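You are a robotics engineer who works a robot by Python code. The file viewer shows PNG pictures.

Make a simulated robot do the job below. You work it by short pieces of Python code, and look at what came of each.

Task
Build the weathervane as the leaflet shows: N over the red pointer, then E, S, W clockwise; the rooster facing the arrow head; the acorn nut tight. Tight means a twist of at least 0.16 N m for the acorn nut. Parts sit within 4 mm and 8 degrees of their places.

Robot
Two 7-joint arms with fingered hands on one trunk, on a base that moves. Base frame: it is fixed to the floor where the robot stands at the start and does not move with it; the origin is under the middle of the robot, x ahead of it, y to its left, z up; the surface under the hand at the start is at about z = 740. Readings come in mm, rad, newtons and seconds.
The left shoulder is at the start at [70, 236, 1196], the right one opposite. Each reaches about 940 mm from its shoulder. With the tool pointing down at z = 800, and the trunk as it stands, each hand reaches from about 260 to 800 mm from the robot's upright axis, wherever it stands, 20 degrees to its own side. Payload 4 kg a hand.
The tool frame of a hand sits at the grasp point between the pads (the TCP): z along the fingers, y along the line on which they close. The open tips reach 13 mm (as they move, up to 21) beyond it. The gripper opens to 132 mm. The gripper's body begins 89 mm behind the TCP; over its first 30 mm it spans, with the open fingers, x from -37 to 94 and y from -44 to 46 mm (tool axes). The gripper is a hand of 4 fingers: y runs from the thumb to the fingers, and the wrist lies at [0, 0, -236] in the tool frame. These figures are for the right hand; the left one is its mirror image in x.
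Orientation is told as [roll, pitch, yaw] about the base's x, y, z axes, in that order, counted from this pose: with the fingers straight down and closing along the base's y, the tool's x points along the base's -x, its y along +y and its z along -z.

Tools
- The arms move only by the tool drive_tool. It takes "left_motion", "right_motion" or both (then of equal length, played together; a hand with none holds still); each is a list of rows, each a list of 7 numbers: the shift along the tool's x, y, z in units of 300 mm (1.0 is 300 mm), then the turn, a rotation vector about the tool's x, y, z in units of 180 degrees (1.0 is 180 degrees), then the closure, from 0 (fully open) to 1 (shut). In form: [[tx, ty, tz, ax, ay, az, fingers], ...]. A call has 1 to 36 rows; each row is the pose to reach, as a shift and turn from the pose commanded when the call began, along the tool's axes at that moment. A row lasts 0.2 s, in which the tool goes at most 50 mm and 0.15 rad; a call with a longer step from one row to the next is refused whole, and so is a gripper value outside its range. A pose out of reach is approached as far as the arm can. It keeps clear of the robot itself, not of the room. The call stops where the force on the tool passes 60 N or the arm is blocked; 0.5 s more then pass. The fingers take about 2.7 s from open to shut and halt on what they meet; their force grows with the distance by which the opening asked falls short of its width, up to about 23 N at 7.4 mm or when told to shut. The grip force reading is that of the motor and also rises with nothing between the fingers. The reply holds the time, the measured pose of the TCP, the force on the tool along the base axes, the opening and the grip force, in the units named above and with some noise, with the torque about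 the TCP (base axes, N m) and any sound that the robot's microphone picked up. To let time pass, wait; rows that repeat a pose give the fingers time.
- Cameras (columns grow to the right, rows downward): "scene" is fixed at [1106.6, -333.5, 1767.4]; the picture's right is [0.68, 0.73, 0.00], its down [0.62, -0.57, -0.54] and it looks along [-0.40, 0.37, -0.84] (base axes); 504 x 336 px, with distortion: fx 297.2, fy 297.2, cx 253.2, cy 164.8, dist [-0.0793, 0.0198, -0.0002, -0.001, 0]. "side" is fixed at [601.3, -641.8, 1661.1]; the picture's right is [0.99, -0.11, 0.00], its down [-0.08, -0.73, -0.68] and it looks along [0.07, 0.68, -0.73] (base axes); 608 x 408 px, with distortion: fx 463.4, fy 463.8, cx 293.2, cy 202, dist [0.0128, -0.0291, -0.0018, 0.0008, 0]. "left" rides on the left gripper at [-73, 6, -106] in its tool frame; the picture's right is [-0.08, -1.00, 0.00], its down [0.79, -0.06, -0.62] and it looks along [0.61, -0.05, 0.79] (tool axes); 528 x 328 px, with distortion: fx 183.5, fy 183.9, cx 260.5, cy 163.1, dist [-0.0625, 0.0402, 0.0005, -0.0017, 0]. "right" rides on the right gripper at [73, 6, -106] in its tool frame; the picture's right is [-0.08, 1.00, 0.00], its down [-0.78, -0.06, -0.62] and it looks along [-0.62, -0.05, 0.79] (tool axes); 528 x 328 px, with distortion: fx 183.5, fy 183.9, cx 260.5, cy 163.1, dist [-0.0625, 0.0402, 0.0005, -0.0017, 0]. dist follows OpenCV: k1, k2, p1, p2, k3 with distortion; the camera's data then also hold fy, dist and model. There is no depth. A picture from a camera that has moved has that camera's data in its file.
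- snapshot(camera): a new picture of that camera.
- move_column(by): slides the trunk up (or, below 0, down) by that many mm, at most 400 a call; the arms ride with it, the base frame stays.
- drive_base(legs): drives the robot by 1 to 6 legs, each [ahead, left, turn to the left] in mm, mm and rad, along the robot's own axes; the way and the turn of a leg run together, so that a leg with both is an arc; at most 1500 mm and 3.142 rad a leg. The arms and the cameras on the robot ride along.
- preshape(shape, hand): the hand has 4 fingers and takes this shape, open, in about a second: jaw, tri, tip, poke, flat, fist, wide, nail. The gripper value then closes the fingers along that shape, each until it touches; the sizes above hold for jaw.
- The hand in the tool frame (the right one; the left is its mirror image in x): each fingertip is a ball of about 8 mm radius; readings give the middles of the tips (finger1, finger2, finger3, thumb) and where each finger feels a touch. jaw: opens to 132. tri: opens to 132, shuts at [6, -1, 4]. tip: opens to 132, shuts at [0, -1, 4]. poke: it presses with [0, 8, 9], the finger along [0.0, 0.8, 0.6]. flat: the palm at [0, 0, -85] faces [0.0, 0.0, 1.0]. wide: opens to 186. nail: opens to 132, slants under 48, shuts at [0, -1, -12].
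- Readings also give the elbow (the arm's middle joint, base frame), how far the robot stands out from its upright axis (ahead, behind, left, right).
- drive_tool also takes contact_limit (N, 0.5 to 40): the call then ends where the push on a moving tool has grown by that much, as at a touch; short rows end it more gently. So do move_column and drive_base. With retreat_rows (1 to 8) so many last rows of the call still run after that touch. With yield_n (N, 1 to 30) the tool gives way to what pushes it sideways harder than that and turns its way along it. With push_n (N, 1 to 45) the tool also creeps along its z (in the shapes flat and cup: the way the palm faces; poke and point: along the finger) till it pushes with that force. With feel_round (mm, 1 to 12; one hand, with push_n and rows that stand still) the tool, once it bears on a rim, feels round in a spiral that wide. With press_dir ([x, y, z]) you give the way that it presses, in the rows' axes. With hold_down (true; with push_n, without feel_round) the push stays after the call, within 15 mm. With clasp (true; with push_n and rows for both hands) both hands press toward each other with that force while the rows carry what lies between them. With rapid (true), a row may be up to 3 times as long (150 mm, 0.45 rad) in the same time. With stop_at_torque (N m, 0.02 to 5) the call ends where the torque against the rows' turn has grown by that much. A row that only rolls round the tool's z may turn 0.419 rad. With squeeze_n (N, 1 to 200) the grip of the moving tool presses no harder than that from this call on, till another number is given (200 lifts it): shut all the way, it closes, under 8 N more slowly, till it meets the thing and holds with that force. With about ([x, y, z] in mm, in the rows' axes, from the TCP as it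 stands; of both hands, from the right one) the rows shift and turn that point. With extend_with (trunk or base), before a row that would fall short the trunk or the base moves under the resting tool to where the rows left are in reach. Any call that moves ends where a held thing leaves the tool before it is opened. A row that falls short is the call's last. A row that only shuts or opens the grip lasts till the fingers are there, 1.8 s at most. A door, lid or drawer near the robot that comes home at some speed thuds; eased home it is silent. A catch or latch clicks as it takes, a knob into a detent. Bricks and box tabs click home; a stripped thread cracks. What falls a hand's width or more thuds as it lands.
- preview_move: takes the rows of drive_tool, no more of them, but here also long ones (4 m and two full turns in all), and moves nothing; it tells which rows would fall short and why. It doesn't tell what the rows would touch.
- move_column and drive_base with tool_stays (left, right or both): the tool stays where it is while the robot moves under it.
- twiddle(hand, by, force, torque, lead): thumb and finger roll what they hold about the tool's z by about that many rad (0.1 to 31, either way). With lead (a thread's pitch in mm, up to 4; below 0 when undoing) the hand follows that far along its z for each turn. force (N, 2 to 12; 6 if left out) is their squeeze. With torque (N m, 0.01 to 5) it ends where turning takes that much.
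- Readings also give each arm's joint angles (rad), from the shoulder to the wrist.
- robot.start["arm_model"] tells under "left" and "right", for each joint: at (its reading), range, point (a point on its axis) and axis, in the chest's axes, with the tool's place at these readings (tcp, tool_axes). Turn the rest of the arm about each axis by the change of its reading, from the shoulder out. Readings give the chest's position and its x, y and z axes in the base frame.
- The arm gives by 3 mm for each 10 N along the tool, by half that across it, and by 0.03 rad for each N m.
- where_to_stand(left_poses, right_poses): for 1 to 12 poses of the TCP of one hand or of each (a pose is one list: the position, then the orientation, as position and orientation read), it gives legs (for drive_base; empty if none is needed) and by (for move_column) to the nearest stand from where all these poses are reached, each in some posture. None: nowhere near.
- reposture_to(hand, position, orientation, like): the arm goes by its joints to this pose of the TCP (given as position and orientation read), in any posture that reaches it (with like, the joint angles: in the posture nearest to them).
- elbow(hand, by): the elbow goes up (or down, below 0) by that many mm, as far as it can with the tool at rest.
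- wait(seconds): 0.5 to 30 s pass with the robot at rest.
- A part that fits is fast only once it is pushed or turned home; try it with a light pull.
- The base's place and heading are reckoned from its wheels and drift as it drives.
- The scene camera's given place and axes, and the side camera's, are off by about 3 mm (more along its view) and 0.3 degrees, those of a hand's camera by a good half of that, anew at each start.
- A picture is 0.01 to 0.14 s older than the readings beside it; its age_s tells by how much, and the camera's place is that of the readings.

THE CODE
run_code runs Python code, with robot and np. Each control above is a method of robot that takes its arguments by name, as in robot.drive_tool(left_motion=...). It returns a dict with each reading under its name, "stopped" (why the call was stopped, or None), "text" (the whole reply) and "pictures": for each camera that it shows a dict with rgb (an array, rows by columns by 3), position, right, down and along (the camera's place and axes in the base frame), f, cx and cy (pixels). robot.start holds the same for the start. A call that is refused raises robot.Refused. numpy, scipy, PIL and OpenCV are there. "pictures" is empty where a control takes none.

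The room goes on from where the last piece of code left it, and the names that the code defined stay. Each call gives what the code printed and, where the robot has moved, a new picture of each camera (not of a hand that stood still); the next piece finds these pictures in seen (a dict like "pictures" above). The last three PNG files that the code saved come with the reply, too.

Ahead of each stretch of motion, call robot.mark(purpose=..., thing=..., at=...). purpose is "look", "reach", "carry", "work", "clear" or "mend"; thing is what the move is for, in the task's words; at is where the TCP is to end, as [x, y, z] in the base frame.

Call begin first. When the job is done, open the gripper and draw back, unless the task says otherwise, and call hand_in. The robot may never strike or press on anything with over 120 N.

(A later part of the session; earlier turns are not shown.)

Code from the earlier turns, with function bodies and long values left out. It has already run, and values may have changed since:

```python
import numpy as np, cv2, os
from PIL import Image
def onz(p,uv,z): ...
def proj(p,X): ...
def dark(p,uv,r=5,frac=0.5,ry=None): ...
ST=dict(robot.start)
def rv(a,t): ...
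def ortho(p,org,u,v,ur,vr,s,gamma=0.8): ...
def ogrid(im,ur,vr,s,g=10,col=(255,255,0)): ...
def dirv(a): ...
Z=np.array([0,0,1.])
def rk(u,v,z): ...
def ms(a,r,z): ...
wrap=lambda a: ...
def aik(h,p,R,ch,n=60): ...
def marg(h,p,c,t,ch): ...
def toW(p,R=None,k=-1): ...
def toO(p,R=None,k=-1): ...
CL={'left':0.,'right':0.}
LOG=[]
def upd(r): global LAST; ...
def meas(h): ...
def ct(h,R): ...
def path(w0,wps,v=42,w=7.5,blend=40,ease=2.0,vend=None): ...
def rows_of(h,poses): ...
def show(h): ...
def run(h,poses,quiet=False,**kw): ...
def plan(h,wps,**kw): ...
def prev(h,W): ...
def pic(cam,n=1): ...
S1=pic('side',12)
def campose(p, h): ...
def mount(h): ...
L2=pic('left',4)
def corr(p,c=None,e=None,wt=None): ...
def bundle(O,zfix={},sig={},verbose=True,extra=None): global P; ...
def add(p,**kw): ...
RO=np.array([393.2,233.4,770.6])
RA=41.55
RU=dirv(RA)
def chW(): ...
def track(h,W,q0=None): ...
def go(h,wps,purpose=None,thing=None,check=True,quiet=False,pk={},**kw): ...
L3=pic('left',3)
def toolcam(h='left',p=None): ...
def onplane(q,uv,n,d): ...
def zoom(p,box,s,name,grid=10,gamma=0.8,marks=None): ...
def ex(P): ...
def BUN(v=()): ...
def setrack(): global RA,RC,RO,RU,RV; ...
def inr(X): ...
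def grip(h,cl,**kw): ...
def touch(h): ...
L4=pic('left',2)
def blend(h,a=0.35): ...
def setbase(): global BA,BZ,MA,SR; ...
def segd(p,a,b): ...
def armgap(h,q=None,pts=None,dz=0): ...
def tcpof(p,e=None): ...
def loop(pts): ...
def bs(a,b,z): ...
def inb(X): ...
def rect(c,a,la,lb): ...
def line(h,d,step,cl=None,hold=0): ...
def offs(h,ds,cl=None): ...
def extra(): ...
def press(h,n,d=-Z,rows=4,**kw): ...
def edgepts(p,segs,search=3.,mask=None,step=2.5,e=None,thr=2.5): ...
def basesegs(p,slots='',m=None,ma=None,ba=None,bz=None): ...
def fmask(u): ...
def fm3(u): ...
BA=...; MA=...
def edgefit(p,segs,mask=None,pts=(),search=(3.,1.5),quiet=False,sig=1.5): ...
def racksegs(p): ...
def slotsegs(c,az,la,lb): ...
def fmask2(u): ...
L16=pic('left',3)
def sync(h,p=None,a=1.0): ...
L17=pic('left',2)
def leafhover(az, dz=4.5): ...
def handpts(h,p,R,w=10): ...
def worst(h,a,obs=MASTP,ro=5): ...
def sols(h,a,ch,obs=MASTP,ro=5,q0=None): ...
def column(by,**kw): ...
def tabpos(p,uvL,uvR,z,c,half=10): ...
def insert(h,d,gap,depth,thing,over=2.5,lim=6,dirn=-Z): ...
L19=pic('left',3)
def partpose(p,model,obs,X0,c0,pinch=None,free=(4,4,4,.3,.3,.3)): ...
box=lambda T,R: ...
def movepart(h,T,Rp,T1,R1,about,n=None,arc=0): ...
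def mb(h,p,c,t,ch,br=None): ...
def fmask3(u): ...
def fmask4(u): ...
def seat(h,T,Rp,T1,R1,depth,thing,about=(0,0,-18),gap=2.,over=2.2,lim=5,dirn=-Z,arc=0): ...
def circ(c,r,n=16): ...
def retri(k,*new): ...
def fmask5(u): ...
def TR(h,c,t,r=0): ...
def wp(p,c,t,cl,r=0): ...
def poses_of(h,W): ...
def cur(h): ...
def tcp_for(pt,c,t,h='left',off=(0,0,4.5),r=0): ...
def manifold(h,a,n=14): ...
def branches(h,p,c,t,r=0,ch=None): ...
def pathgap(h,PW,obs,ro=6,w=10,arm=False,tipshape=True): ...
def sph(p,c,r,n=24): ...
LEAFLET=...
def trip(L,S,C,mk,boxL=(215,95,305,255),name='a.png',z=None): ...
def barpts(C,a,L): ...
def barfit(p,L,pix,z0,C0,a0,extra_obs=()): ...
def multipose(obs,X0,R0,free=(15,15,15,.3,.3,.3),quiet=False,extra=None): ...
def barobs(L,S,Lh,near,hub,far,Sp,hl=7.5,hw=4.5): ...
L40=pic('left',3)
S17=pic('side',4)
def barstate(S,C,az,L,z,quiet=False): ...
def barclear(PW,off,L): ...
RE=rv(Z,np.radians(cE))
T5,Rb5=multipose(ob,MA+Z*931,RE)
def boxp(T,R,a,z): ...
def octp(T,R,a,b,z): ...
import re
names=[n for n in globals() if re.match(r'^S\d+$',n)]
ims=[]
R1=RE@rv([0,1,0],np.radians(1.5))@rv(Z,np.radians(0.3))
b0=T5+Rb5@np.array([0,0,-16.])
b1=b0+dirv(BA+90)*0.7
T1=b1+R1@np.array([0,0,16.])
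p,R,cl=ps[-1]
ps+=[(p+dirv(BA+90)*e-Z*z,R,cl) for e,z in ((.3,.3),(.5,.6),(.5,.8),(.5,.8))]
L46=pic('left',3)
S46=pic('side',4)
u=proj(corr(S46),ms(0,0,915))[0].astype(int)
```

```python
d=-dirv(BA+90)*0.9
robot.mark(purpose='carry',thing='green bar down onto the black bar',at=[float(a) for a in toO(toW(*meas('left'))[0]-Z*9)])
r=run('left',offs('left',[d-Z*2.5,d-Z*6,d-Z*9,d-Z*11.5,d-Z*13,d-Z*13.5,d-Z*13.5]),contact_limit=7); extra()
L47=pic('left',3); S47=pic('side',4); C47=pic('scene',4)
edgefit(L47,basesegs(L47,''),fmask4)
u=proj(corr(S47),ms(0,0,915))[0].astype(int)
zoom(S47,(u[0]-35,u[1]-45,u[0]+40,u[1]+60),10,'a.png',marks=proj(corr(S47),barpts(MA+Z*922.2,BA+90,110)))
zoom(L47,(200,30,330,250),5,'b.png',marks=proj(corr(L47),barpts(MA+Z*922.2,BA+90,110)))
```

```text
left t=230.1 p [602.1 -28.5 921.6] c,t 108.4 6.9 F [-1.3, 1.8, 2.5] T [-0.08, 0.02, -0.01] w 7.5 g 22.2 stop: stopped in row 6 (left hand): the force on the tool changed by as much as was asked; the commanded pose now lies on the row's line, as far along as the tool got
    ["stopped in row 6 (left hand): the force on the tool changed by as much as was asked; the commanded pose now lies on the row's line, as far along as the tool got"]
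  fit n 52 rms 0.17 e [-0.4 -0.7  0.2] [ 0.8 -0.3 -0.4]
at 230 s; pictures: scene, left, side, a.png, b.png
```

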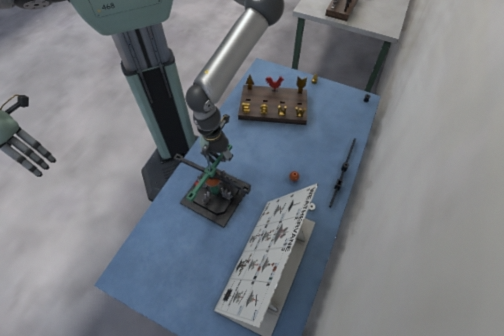

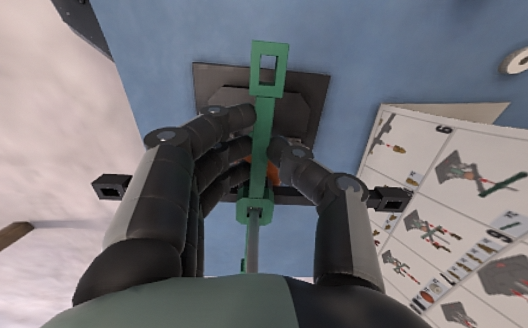

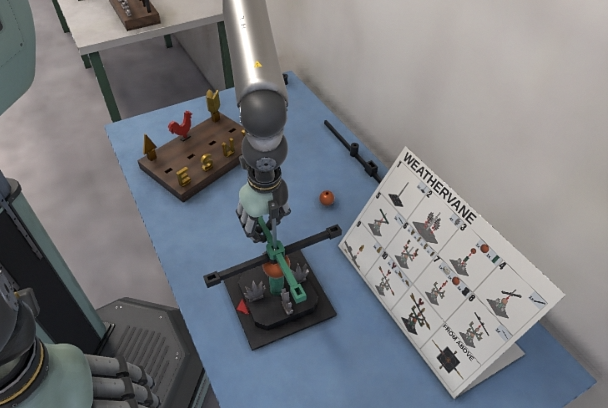

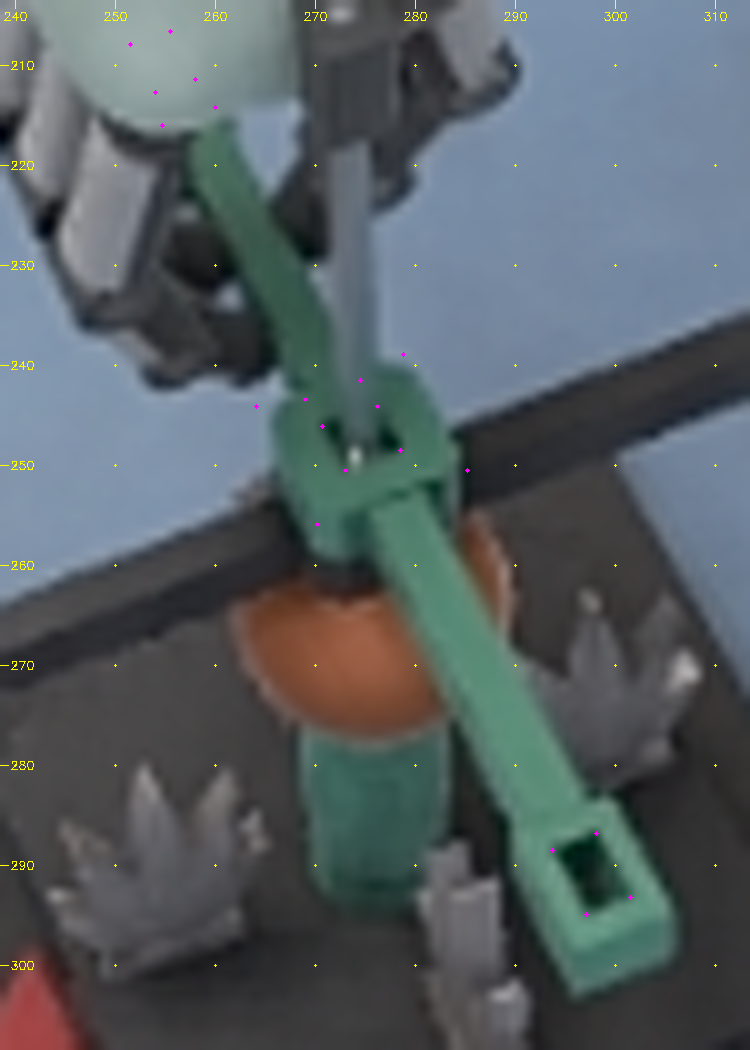

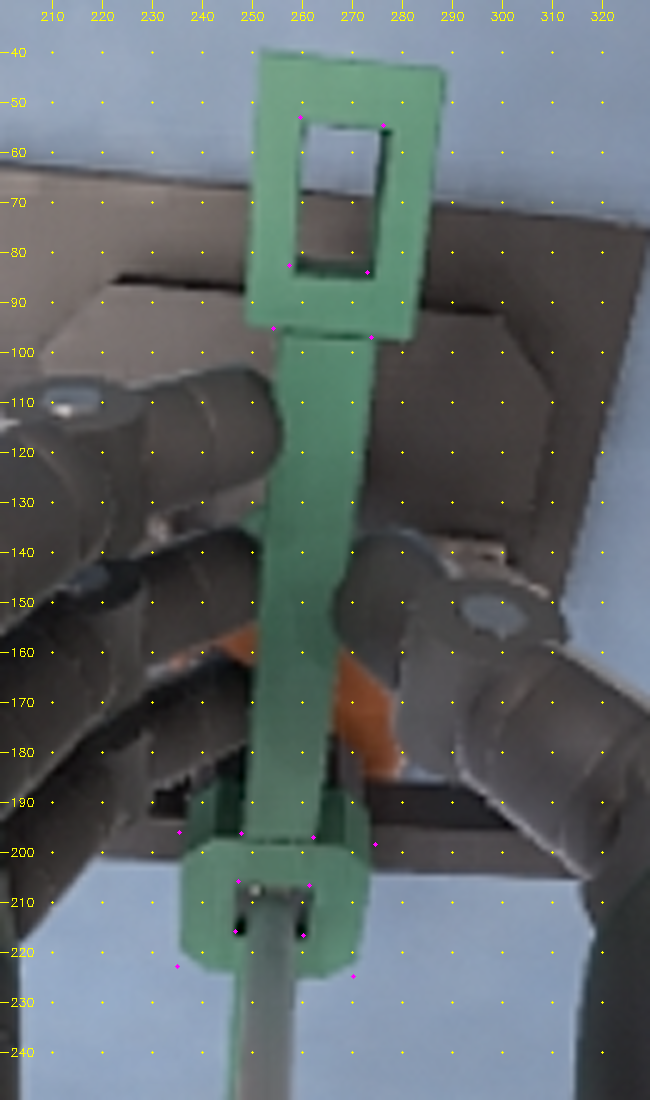

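```python
ob=barobs(L47,S47,110,[(260.5,54.0),(277.7,55.3),(274.5,85.0),(258.2,84.0)],[(247.0,206.5),(262.0,207.3),(260.8,217.4),(246.6,216.8)],None,[None,(274.6,247.2),(297.7,290.5)])
ob+=[(C47,(-110,0,0),dark(C47,proj(corr(C47),ms(BA-90,110,923))[0],3),.3)]
T7,Rb7=multipose(ob,MA+Z*922.2,RE); print(inb(T7))
c=[]
for n,v in list(globals().items()):
    if re.match(r'^L\d+$',n) and isinstance(v,dict) and 'position' in v:
        q=corr(v); X=rk(154,25,25); d=np.linalg.norm(X-q['position']); uv=proj(q,X)[0]
        if 10<uv[0]<518 and 10<uv[1]<318 and (X-q['position'])@q['along']>0: c.append((int(n[1:]),round(d),uv.round().tolist(),inr(q['position']).round().tolist()))
for a in sorted(c): print(a)
```

```text
resid [[0.2, -0.2], [-0.3, 0.2], [-0.4, -0.1], [0.3, -0.5], [0.5, 0.3], [-0.3, 0.2], [-0.3, -0.0], [0.2, -0.1], [0.2, -0.0], [-0.0, 0.3], [-0.1, -0.0]]
  T-X0 (part axes) [-0.33 -0.32  0.72] rot deg [ 0.93  0.11 -0.18] sd [0.2 0.1 0.3] [0.8 2.1 0.1]
[ 3.2000e-01 -3.3000e-01  9.2292e+02]
(2, 566, [246.0, 97.0], [218.0, -146.0, 560.0])
(3, 288, [301.0, 170.0], [366.0, 102.0, 204.0])
(4, 245, [311.0, 219.0], [365.0, 103.0, 124.0])
(16, 188, [336.0, 176.0], [285.0, 106.0, 133.0])
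(17, 183, [337.0, 179.0], [284.0, 104.0, 128.0])
(18, 614, [243.0, 267.0], [-90.0, -524.0, 154.0])
(19, 143, [373.0, 92.0], [203.0, 100.0, 136.0])
(20, 137, [388.0, 101.0], [203.0, 105.0, 125.0])
(25, 246, [195.0, 207.0], [-56.0, 93.0, 134.0])
(26, 242, [191.0, 215.0], [-57.0, 94.0, 123.0])
(34, 606, [61.0, 302.0], [-72.0, -358.0, 436.0])
(38, 613, [471.0, 128.0], [-165.0, -334.0, 405.0])
(40, 212, [408.0, 239.0], [-16.0, -70.0, 108.0])
(41, 206, [424.0, 265.0], [-17.0, -70.0, 89.0])
at 230 s; pictures: none, as the robot has not moved
```

```python
ims=[]
for p,v in ((L2,20),(L40,20),(L19,30),(S47,20)):
    im=ortho(p,rk(0,v,0),RU,Z,(0,310),(-10,65),4.2,gamma=.7); ims.append(ogrid(im,(0,310),(-10,65),4.2))
Image.fromarray(np.vstack(ims)).save('a.png')
```

```text
at 230 s; pictures: a.png
```

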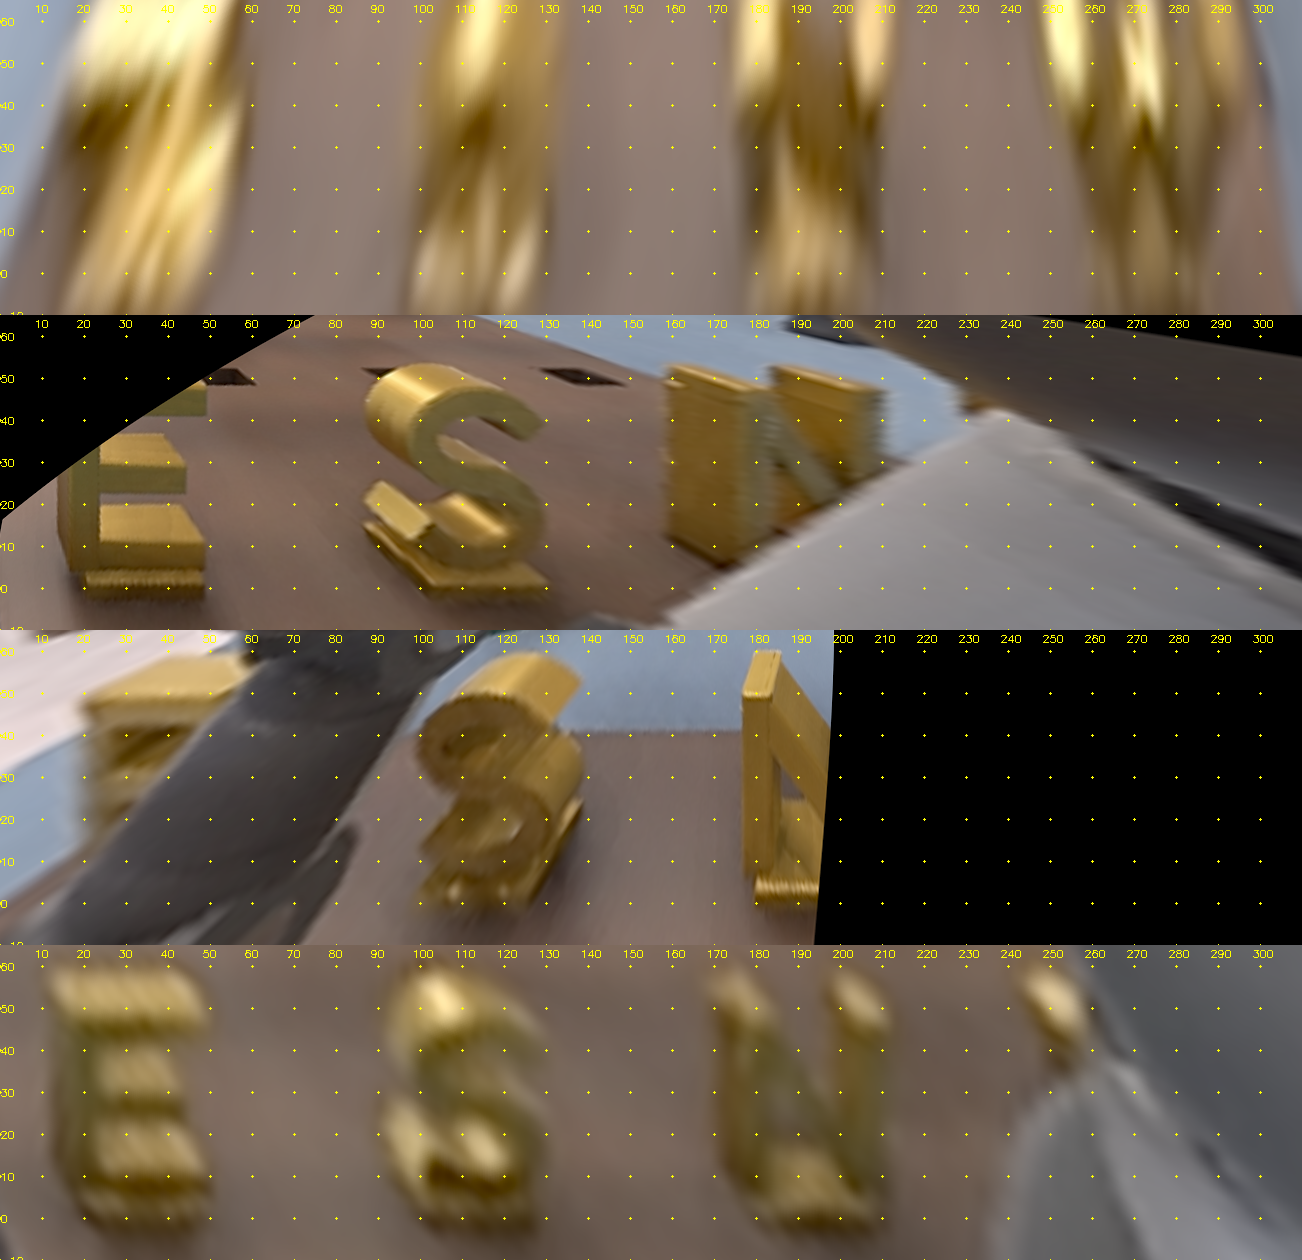

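```python
print(ST['chest position'], ST['left_joint angles'])
for l in LOG:
    if 'left_fingertips' in l and l['left_grip_force']>10 and abs(l['left_fingertips'][0][1])>40: last=l
print(last['clock'],last['left_fingertips'],last['left_touch'],last['left_width'],last['left_grip_force'])
print(sorted({(l['left_width'],tuple(np.round(np.array(l['left_fingertips'])[[1,3]].ravel(),1))) for l in LOG if 'left_fingertips' in l and abs(l['left_fingertips'][0][1]-l['left_fingertips'][1][1])>30})[::4])
LU={'E':34,'S':114,'N':194,'W':274}; LAZ={'E':BA+90,'S':BA,'N':BA+180,'W':BA-90}; LR={'E':110,'W':110,'S':135,'N':135}; LZ={'E':922.5,'W':922.5,'S':906.2,'N':906.2}
for dz in (0,-70):
  ch=chW(); ch=(ch[0]+Z*dz,ch[1]); print('dz',dz)
  for k in 'EWSN':
    for c in (RA,RA+180): print(k,'pick c=%6.1f'%c,[branches('left',rk(LU[k],25,30),c,t,ch=ch) for t in(-20,-10,0,10,20)])
    for c in (LAZ[k],LAZ[k]+180): print(k,'plac c=%6.1f'%c,[branches('left',ms(LAZ[k],LR[k],LZ[k]+30),c,t,ch=ch) for t in(-20,-10,0,10,20)])
```

```text
[97.4, 21.6, 1397.9] [1.546, 0.311, -2.077, 1.548, -1.166, 0.037, 0.33]
177.5 [[-23.4, 86.9, 0.0], [0.2, 32.0, 5.1], [22.8, 85.4, 1.0], [0.7, -34.1, 3.4]] [None, [0.1, 27.4, 5.2], None, [-0.6, -28.3, 4.6]] 48.5 16.2
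[(4.9, (np.float64(-0.9), np.float64(9.3), np.float64(5.2), np.float64(0.3), np.float64(-12.0), np.float64(2.8))), (27.5, (np.float64(0.6), np.float64(20.8), np.float64(5.4), np.float64(-0.1), np.float64(-21.6), np.float64(1.7))), (28.2, (np.float64(-0.5), np.float64(20.3), np.float64(5.1), np.float64(0.3), np.float64(-23.2), np.float64(3.8))), (48.3, (np.float64(0.2), np.float64(32.0), np.float64(5.1), np.float64(0.7), np.float64(-34.1), np.float64(3.4))), (58.4, (np.float64(-0.6), np.float64(37.4), np.float64(4.6), np.float64(-0.3), np.float64(-38.2), np.float64(2.3)))]
dz 0
E pick c=  41.4 [' 0.61/ 0.12', ' 0.49/ 0.26', ' 0.42/ 0.17', ' 0.37/ 0.36', ' 0.38/ 0.38']
E pick c= 221.4 ['-1.00/ 0.37', '-1.00/ 0.38', '-1.00/ 0.44', '-1.00/ 0.51', '-1.00/ 0.61']
E plac c= 108.0 [' 0.48/ 0.01', ' 0.50/-1.00', ' 0.40/-1.00', ' 0.35/-1.00', ' 0.25/-1.00']
E plac c= 288.0 [' 0.25/-1.00', ' 0.29/-1.00', ' 0.27/-1.00', ' 0.20/ 0.09', ' 0.07/ 0.03']
W pick c=  41.4 [' 0.60/ 0.15', ' 0.69/ 0.25', ' 0.75/ 0.39', ' 0.84/ 0.47', ' 0.77/ 0.52']
W pick c= 221.4 ['-1.00/ 0.78', '-1.00/ 0.84', '-1.00/ 0.75', '-1.00/ 0.65', '-1.00/ 0.50']
W plac c= -72.0 ['-1.00/ 0.05', ' 0.02/ 0.13', ' 0.23/ 0.17', ' 0.28/ 0.17', ' 0.29/ 0.14']
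W plac c= 108.0 [' 0.61/ 0.04', ' 0.50/ 0.02', ' 0.32/ 0.00', ' 0.02/-1.00', '-1.00/-1.00']
S pick c=  41.4 [' 0.75/ 0.08', ' 0.66/ 0.23', ' 0.56/ 0.30', ' 0.48/ 0.30', ' 0.30/ 0.44']
S pick c= 221.4 ['-1.00/ 0.45', '-1.00/ 0.51', '-1.00/ 0.57', '-1.00/ 0.66', '-1.00/ 0.70']
S plac c=  18.0 ['-1.00/ 0.26', ' 0.35/ 0.23', ' 0.40/ 0.22', ' 0.40/ 0.29', ' 0.40/ 0.37']
S plac c= 198.0 ['-1.00/ 0.15', '-1.00/ 0.15', '-1.00/ 0.15', '-1.00/ 0.05', '-1.00/-1.00']
N pick c=  41.4 [' 0.65/ 0.09', ' 0.74/ 0.22', ' 0.75/ 0.37', ' 0.65/ 0.34', ' 0.59/ 0.47']
N pick c= 221.4 ['-1.00/ 0.59', '-1.00/ 0.66', '-1.00/ 0.75', '-1.00/ 0.70', '-1.00/ 0.60']
N plac c= 198.0 [' 0.07/-1.00', ' 0.05/-1.00', '-1.00/ 0.05', '-1.00/ 0.15', '-1.00/ 0.20']
N plac c= 378.0 [' 0.50/-1.00', ' 0.49/-1.00', ' 0.44/ 0.04', ' 0.35/ 0.07', ' 0.21/ 0.05']
dz -70
E pick c=  41.4 [' 0.40/-1.00', ' 0.29/ 0.12', ' 0.21/ 0.23', ' 0.17/ 0.18', ' 0.17/ 0.17']
E pick c= 221.4 [' 0.10/ 0.17', '-1.00/ 0.18', '-1.00/ 0.23', '-1.00/ 0.31', '-1.00/ 0.42']
E plac c= 108.0 [' 0.37/-1.00', ' 0.44/-1.00', ' 0.39/-1.00', ' 0.32/-1.00', ' 0.25/-1.00']
E plac c= 288.0 [' 0.25/-1.00', ' 0.32/-1.00', ' 0.32/-1.00', ' 0.26/-1.00', ' 0.14/-1.00']
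W pick c=  41.4 [' 0.45/-1.00', ' 0.52/ 0.06', ' 0.60/ 0.20', ' 0.60/ 0.37', ' 0.58/ 0.43']
W pick c= 221.4 ['-1.00/ 0.59', '-1.00/ 0.65', '-1.00/ 0.55', '-1.00/ 0.50', '-1.00/ 0.35']
W plac c= -72.0 ['-1.00/ 0.02', ' 0.09/-1.00', ' 0.26/ 0.03', ' 0.33/ 0.12', ' 0.33/ 0.15']
W plac c= 108.0 [' 0.60/-1.00', ' 0.50/-1.00', ' 0.35/-1.00', ' 0.09/-1.00', '-1.00/-1.00']
S pick c=  41.4 [' 0.60/-1.00', ' 0.44/ 0.05', ' 0.36/ 0.23', ' 0.29/ 0.31', ' 0.25/ 0.26']
S pick c= 221.4 ['-1.00/ 0.27', '-1.00/ 0.31', '-1.00/ 0.38', '-1.00/ 0.48', '-1.00/ 0.55']
S plac c=  18.0 [' 0.10/-1.00', ' 0.34/-1.00', ' 0.36/ 0.05', ' 0.37/ 0.12', ' 0.35/ 0.19']
S plac c= 198.0 [' 0.01/ 0.05', '-1.00/ 0.05', '-1.00/ 0.05', '-1.00/-1.00', '-1.00/-1.00']
N pick c=  41.4 [' 0.50/-1.00', ' 0.55/ 0.03', ' 0.34/ 0.19', ' 0.46/ 0.37', ' 0.39/ 0.35']
N pick c= 221.4 ['-1.00/ 0.41', '-1.00/ 0.47', '-1.00/ 0.57', '-1.00/ 0.55', '-1.00/ 0.45']
N plac c= 198.0 ['-1.00/-1.00', '-1.00/-1.00', '-1.00/ 0.00', '-1.00/ 0.10', '-1.00/ 0.15']
N plac c= 378.0 [' 0.50/-1.00', ' 0.49/-1.00', ' 0.45/-1.00', ' 0.35/-1.00', ' 0.22/-1.00']
at 230 s; pictures: none, as the robot has not moved
```

```python
ims=[]
for p,v in ((S1,20),(S17,20),(C47,20),(L4,30),(L3,30)):
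    im=ortho(p,rk(0,v,0),RU,Z,(235,315),(-10,70),4,gamma=.7); ims.append(ogrid(im,(235,315),(-10,70),4))
Image.fromarray(np.hstack(ims[:3])).save('a.png')
ims=[]
for p in (L4,L3,L16,L17):
    u=proj(corr(p),rk(274,25,25))[0].astype(int); print(u)
    if 45<u[0]<480 and 45<u[1]<280: ims.append(zoom(p,(u[0]-45,u[1]-45,u[0]+45,u[1]+45),6,None,marks=proj(corr(p),[rk(274+a,30,h) for a in(-23,0,23) for h in (0,26.5,48)])))
Image.fromarray(np.hstack(ims)).save('b.png')
print([ (l['clock'],l['text'][:80]) for l in LOG if 'shape' in l['text'][:300]][:10])
```

```text
[355 150]
[327  98]
[436  15]
[445  12]
[(3.3, 'clock: 3.3\nleft_position: [376.9, 412.6, 1035.0]\nleft_orientation: [0.0, 0.004, '), (6.2, 'clock: 6.2\nleft_position: [376.7, 414.6, 1224.9]\nleft_orientation: [0.0, 0.004, '), (7.8, 'clock: 7.8\nleft_position: [586.5, 284.2, 1225.3]\nleft_orientation: [0.001, 0.0, '), (11.4, 'clock: 11.4\nleft_position: [538.9, 487.8, 884.6]\nleft_orientation: [0.0, 0.18, 0'), (12.9, 'clock: 12.9\nleft_position: [538.4, 487.9, 805.1]\nleft_orientation: [0.0, 0.182, '), (14.6, 'clock: 14.6\nleft_position: [538.2, 488.3, 805.0]\nleft_orientation: [0.002, 0.182'), (20.0, 'clock: 20.0\nleft_position: [672.1, -70.2, 842.8]\nleft_orientation: [0.001, 0.172'), (22.2, 'clock: 22.2\nleft_position: [670.7, -72.3, 820.5]\nleft_orientation: [0.001, 0.173'), (25.2, 'clock: 25.2\nleft_position: [672.7, -68.1, 801.9]\nleft_orientation: [-0.001, 0.17'), (26.6, 'clock: 26.6\nleft_position: [671.6, -70.1, 802.5]\nleft_orientation: [-0.002, 0.17')]
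at 230 s; pictures: a.png, b.png
```

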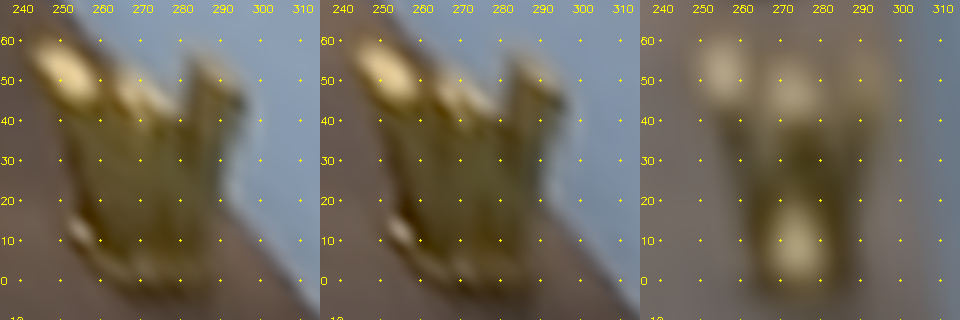

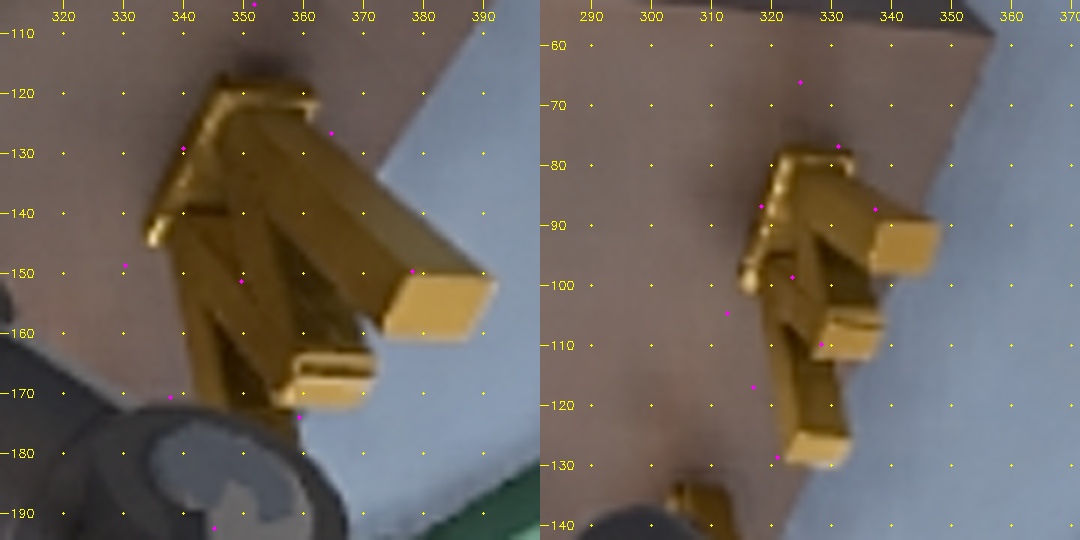

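```python
def line(a,b,st=8.): 
    a=np.array(a,float);b=np.array(b,float); n=max(2,int(np.linalg.norm(b-a)/st)+1); return [a+(b-a)*s for s in np.linspace(0,1,n)]
def plate(c,az,w,h0,h1,st=8.): return [np.array(c)+dirv(az)*a+Z*h for a in np.linspace(-w,w,int(2*w/st)+2) for h in np.linspace(h0,h1,int((h1-h0)/st)+2)]
INRACK={'E','S','N','W','head','rooster','tail'}; PLACED=set()
def OBS(skip=()):
    o=line(ms(0,0,890),ms(0,0,1049))+line(ms(BA,-146,900),ms(BA,146,900))+line(ms(BA+90,-121,916),ms(BA+90,121,916))
    for k in 'ESNW':
        if k in skip: continue
        if k in INRACK: o+=plate(rk(LU[k],25,0),RA,18 if k=='W' else 12,4,43)
        if k in PLACED: o+=plate(ms(LAZ[k],LR[k],LZ[k]),LAZ[k],18 if k=='W' else 12,4,43)
    for k,u,w,h in(('head',34,14,84),('rooster',154,36,86),('tail',274,17,96)):
        if k in INRACK and k not in skip: o+=plate(rk(u,173,0),RA,w,4,h)
    return np.r_[np.array(o),LEAFLET]
LH={'E':26.5,'S':26.5,'N':26.5,'W':33}; RL=3.5; OFF=(0,-1,4)
def lpick(k,t,dz=0): return tcp_for(rk(LU[k],25,LH[k]+dz),RA,t,off=OFF,r=RL)
robot.mark(purpose='clear',thing='green bar',at=[float(a) for a in meas('left')[0]])
upd(robot.preshape(shape='tip',hand='left')); CL['left']=0; show('left'); print(ST['left_fingertips'])
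sync('left')
tW=5
wps=[wp((592,15,965),104,3,0.15),wp((570,230,955),70,tW,0.6,RL),wp(lpick('W',tW,75)+np.array([0,-25,0]),RA,tW,0.72,RL),wp(lpick('W',tW,42),RA,tW,0.72,RL)]
PW=plan('left',wps); print(pathgap('left',PW,OBS())); prev('left',PW)
```

```text
left t=231.0 p [601.4 -29.2 920.5] c,t 108.4 7.0 F [0.0, -0.5, 1.3] T [0.0, 0.02, 0.0] w 131.4 g 0.0 stop: None
[[-23.1, 95.1, -6.1], [-0.8, 69.5, 7.4], [22.6, 92.9, -5.1], [0.7, -69.1, 5.5]]
  sync [-0.7 -0.7 -1.1] [-3.7  2.1 -4.7]
[0, 26, 54, 52, 73, 107, 140, 140, 121, 98, 81, 65, 47, 31, 25]
15 rows: every row is in reach
left fingertips at the last pose, as now bent (base frame): [[539.0, 518.0, 866.0], [540.0, 484.0, 849.0], [506.0, 486.0, 860.0], [630.0, 380.0, 841.0]]
at 231 s; pictures: scene, left, side
```

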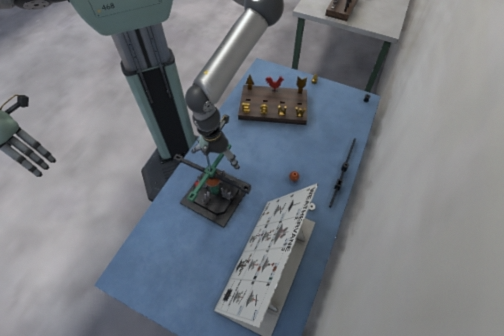

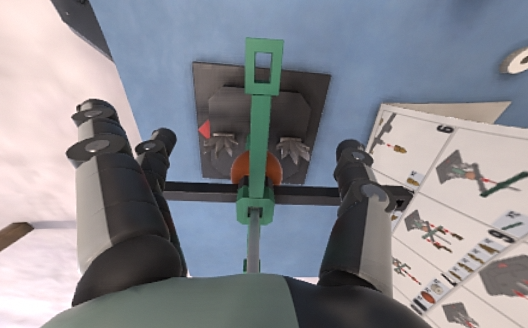

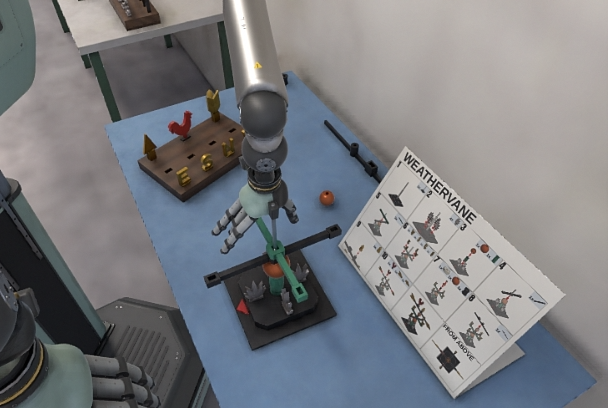

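```python
L48=pic('left',3); S48=pic('side',4); C48=pic('scene',4); edgefit(L48,basesegs(L48,''),fmask4)
go('left',wps,'reach','letter W')
L49=pic('left',3); S49=pic('side',4); C49=pic('scene',4)
edgefit(L49,racksegs(L49),fmask)
gE,gW=barstate(S49,C49,BA+90,110,922.5)
def lmarks(c,az): return rect(c,az,14,6.5)+rect(c+Z*4,az,14,6.5)+rect(c+Z*48,az,16.5,5)
zoom(L48,(235,25,295,105),10,'a.png',marks=proj(corr(L48),rect(gE,BA+90,7.65,4.85)))
zoom(L49,(195,40,325,200),6,'b.png',marks=proj(corr(L49),lmarks(rk(274,25,0),RA)+[rk(274,25,33)]))
```

```text
fit n 54 rms 0.14 e [0.1 0.3 0.8] [-0.5 -0.1  0.3]
left t=235.0 p [581.6 434.1 852.9] c,t 41.5 5.2 F [0.0, 0.0, -0.1] T [0.03, -0.04, 0.02] w 37.5 g 0.0 stop: None
  fit n 54 rms 0.22 e [ 0.1 -0.8  1. ] [-0.7  0.6 -0.3]
   [ -2.78 110.83 923.26] [[0.0, 0.1], [0.0, -0.0]]
   [   3.34 -109.12  921.4 ] [[0.1, 0.1], [0.0, -0.1]]
   yaw 1.59 tilt 0.48
at 235 s; pictures: scene, left, side, a.png, b.png
```

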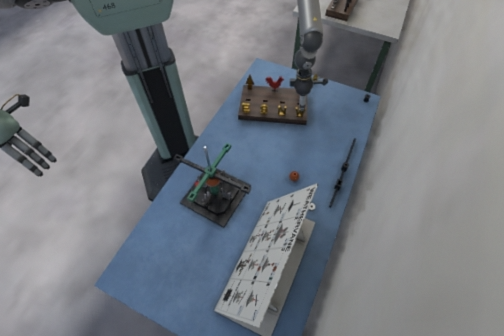

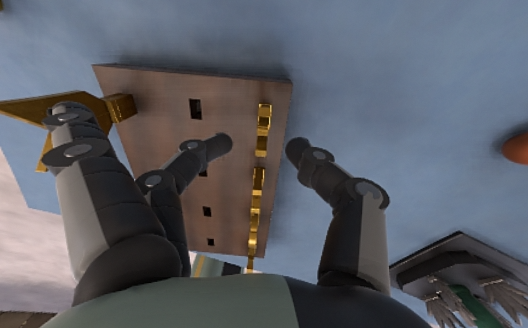

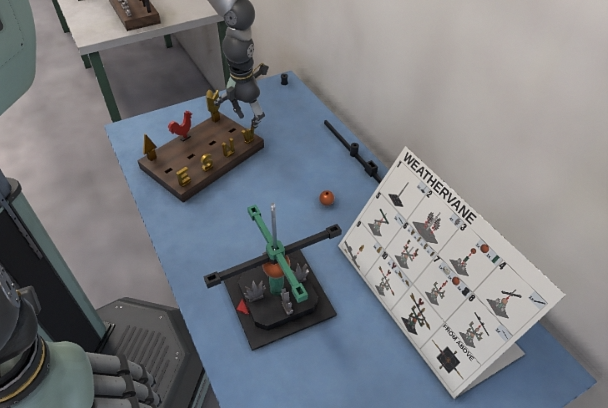

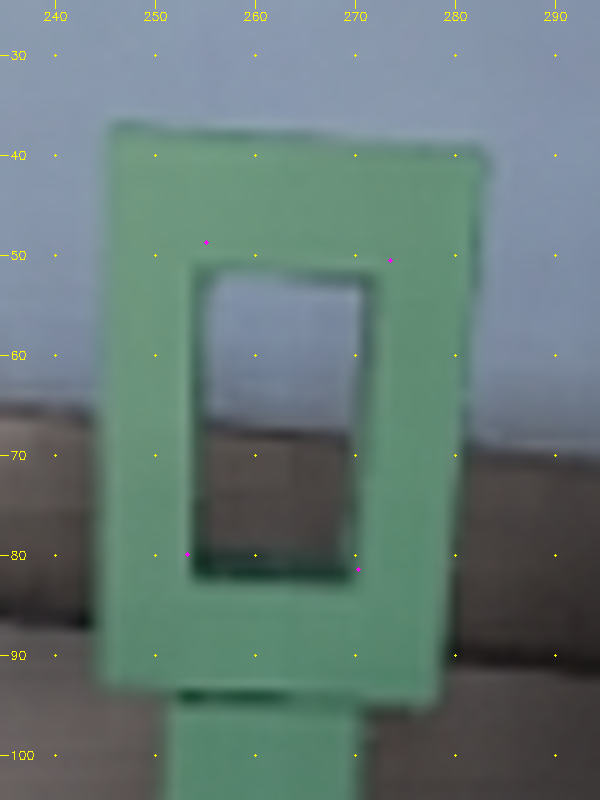

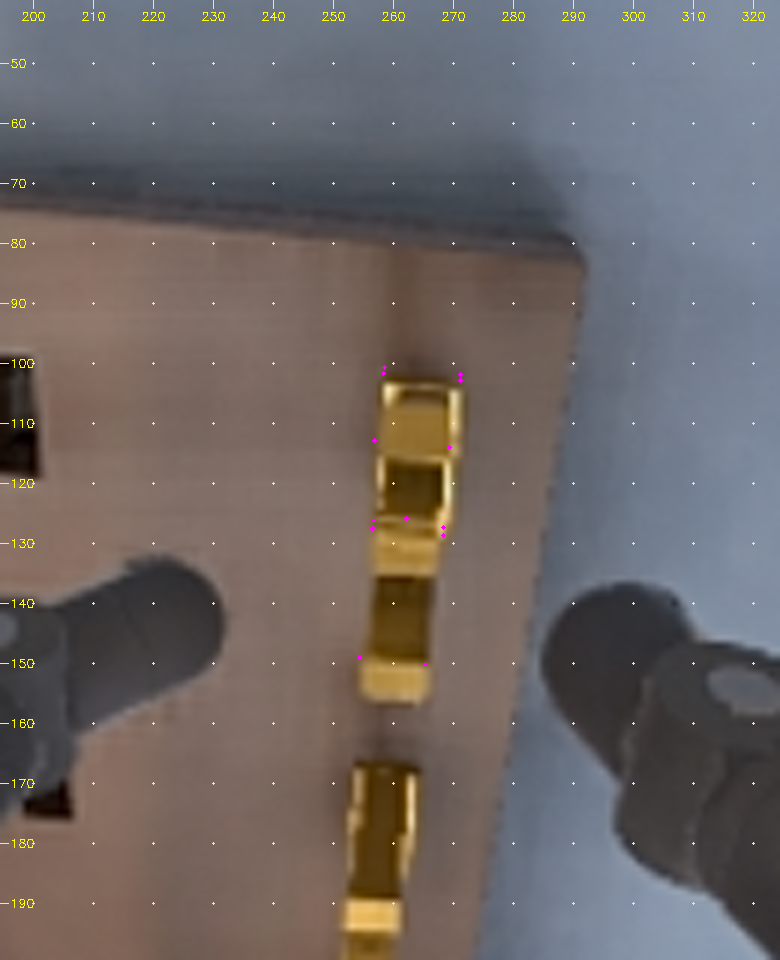

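```python
q=corr(L49)
for uv,h in(((257.8,106.7),46),((269.5,107.3),46),((268.7,116),48),((257.5,115.3),48),((254.8,149.3),48),((265.8,150),48),((265.5,156.5),46),((254.6,155.9),46),((258.3,102.8),4),((271.3,103.6),4)): print(inr(onz(q,uv,RO[2]+h)))
sync('left',L49)
go('left',[wp(lpick('W',tW)+rk(-.5,-.2,0)-RO,RA,tW,0.76,RL)],'reach','letter W',pk=dict(v=25) if False else {},contact_limit=6)
robot.mark(purpose='reach',thing='letter W: pinch',at=[float(a) for a in meas('left')[0]])
grip('left',1.0,squeeze_n=16)
L50=pic('left',3); edgefit(L50,racksegs(L50),fmask)
zoom(L50,(215,80,305,230),7,'a.png',marks=proj(corr(L50),lmarks(rk(274,25,0),RA)+[rk(274,25,33)]))
```

```text
[294.9  29.7  46. ]
[295.4  20.4  46. ]
[288.9  20.4  48. ]
[288.6  29.4  48. ]
[257.3  29.6  48. ]
[257.7  19.7  48. ]
[249.8  19.3  46. ]
[249.3  29.4  46. ]
[286.9  31.5   4. ]
[287.4  18.3   4. ]
  sync [1.1 0.3 1.5] [3.1 0.3 2.5]
left t=237.3 p [579.9 433.9 807.8] c,t 41.5 5.2 F [0.2, 0.0, -0.3] T [0.02, -0.02, -0.02] w 32.5 g 0.0 stop: None
left t=239.2 p [579.7 434.  807.7] c,t 41.5 5.2 F [-0.2, 0.1, -0.6] T [0.01, -0.02, -0.02] w 7.4 g 16.5 stop: None
{'left_fingertips': [[-22.6, 93.7, -5.1], [-0.6, 8.8, 4.7], [23.2, 93.7, -5.8], [-0.4, -12.3, 2.4]], 'left_touch': [None, [0.0, 3.0, 4.3], None, [-0.8, -6.6, 3.5]]} {}
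  fit n 49 rms 0.29 e [-0.  -0.1  1.8] [-1.1  0.7 -0.7]
at 239 s; pictures: scene, left, side, a.png
```

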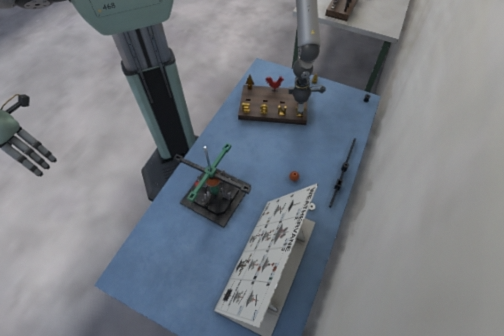

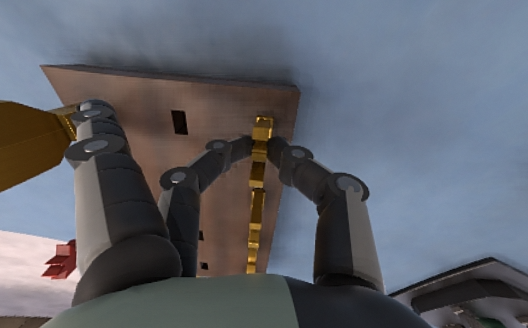

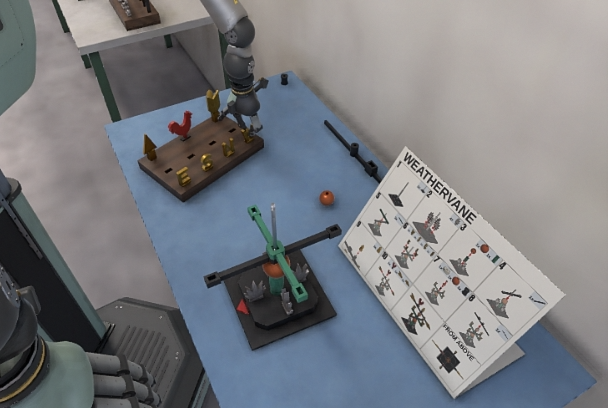

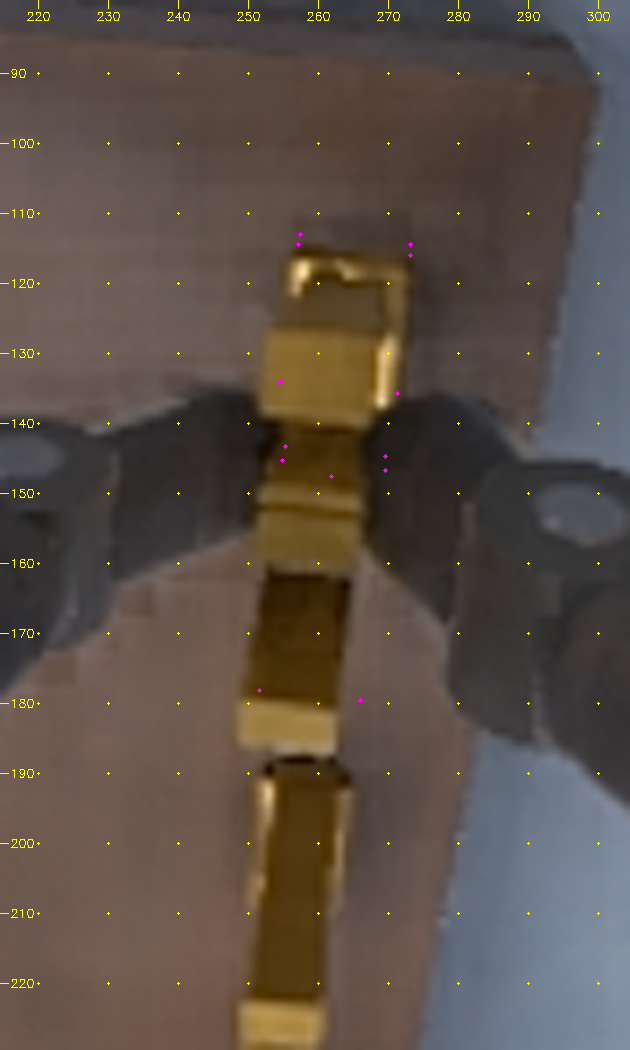

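```python
WM={'n1':(22.2,4.8,46),'n2':(22.2,-4.8,46),'n3':(15.7,-4.8,48),'n4':(15.7,4.8,48),'f1':(-15.5,4.8,48),'f2':(-15.5,-4.8,48),'f3':(-23,-4.8,46),'f4':(-23,4.8,46),'b1':(14,6.5,3),'b2':(14,-6.5,3)}
obW={'n1':(252.6,126.6),'n2':(268.5,127.4),'n3':(267.2,140.3),'n4':(251.4,139.0),'f1':(249.0,179.5),'f2':(262.6,180.6),'f3':(262.2,187.5),'f4':(248.4,186.2),'b1':(255.8,115.6),'b2':(273.2,117.0)}
TW0,RW0=partpose(L50,WM,obW,rk(273,25,0),RA,free=(.7,.7,.3,.04,.02,.04)); print(inr(TW0))
def inhand(p,T,R):
    pt,Rt=tcpof(p); return Rt.T@(T-pt),Rt.T@R
HW=inhand(L50,TW0,RW0); print(HW[0].round(1))
SL={'E':ms(BA+90+1.55,110,922.5),'W':gW*[1,1,0]+Z*922,'S':bs(135.9,3.2,906.2),'N':bs(-135.3,-2.3,906.2)}; SAZ={'E':BA+91.55,'W':BA-90+1.55,'S':BA+1.2,'N':BA+181.2}
def wp_for(H,T1,R1,cl=1.0,cref=0):
    Rt=R1@H[1].T; pt=T1-Rt@H[0]; c,_=ct('left',Rt); r=np.degrees(np.arcsin(Rt[2,1])); t=ct('left',rv(dirv(c),-np.radians(r))@Rt)[1]
    c+=360*round((cref-c)/360); return wp(pt,c,t,cl,r)
hov=wp_for(HW,SL['W']+Z*22,rv(Z,np.radians(SAZ['W'])),cref=-70); print(np.round(hov,1))
w0=cur('left'); p0=w0[:3]
INRACK.discard('W')
up=offs('left',[Z*3,Z*8,Z*15])
wps=[wp(p0+Z*45,RA,tW,1,RL),wp((650,250,960),25,tW,1,RL),wp((752,-20,1020),-25,tW,1,RL),wp((725,-160,1020),-60,hov[4],1,hov[6]),wp(np.array(hov[:3])+Z*25,hov[3],hov[4],1,hov[6]),hov]
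PW=plan('left',wps); print(pathgap('left',PW,OBS())); prev('left',PW); print(PW[:4].round(1))
```

```text
resid [[-0.2, 0.2], [0.1, 1.2], [0.1, -0.3], [-0.1, -0.8], [-0.0, -0.4], [0.2, 0.1], [-0.1, -0.4], [0.5, -0.7], [0.6, 0.2], [-0.9, 0.6]] sd [0.2 0.2 0.2] [0.3 0.3 0.2]
  rot deg (part axes) [-1.8 -0.6 -0. ] pinch in part [ 1.4  0.7 31.8]
[272.7  25.5   0.7]
[ 3.9 -3.7 35.4]
[ 659.  -187.6  979.8  -70.2    4.4    1.     5.5]
[31, 36, 51, 68, 87, 116, 150, 173, 155, 143, 135, 117, 98, 88, 80, 73, 74, 83, 84, 74, 55, 44]
22 rows: every row is in reach
left fingertips at the last pose, as now bent (base frame): [[753.0, -181.0, 995.0], [667.0, -188.0, 975.0], [738.0, -137.0, 992.0], [646.0, -195.0, 975.0]]
[[580.2 433.1 819.   41.4   5.    1.    3.5]
 [582.4 427.4 849.1  40.9   5.    1.    3.5]
 [594.  396.9 874.6  38.2   5.    1.    3.5]
 [607.1 362.5 894.6  35.1   5.    1.    3.5]]
at 239 s; pictures: scene, side
```

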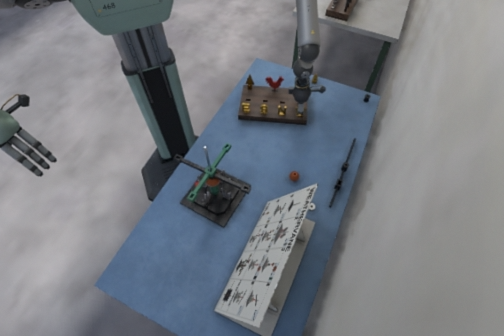

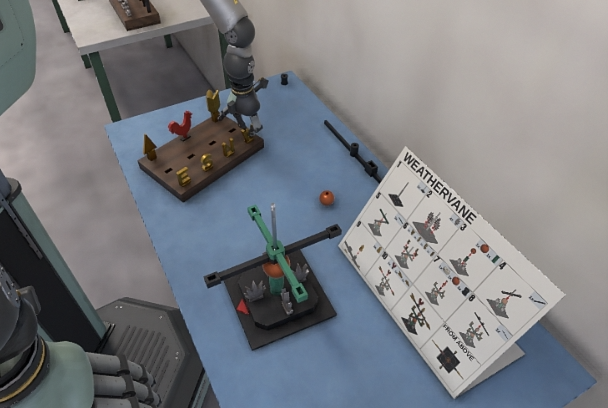

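```python
wps[0]=wp(p0+Z*55,RA,tW,1,RL)
go('left',wps,'carry','letter W to the W end of the green bar',pk=dict(ease=3.2,blend=[30,60,60,40,20,20]))
L51=pic('left',3); S51=pic('side',4); C51=pic('scene',4)
edgefit(L51,basesegs(L51,''),fmask)
def held(p,H):
    pt,Rt=tcpof(p); return pt+Rt@H[0],Rt@H[1]
T,R=held(L51,HW); print(inb(T),inb(SL['W']))
def blk(k): c=SL[k];a=SAZ[k]; return rect(c,a,7.65,4.85)+rect(c,a,14,10)
zoom(L51,(215,80,305,230),7,'a.png',marks=proj(corr(L51),[T+R@np.array(v) for v in WM.values()]+blk('W')))
u=proj(corr(S51),SL['W']+Z*25)[0].astype(int)
zoom(S51,(u[0]-25,u[1]-30,u[0]+25,u[1]+25),16,'b.png',marks=proj(corr(S51),[T+R@np.array(v) for v in WM.values()]+blk('W')+[T+R@np.array([x,y,-12]) for x in(-7,7) for y in(-4.5,4.5)]))
```

```text
left t=245.2 p [ 658.8 -187.   979. ] c,t -69.9 4.4 F [-0.3, 0.1, -1.1] T [0.03, -0.02, 0.0] w 6.6 g 16.2 stop: None
  fit n 43 rms 0.17 e [ 0.6  0.8 -0.2] [-0.6  0.8  0.4]
[   2.54 -108.89  943.18] [   3.34 -109.12  922.  ]
at 245 s; pictures: scene, left, side, a.png, b.png
```

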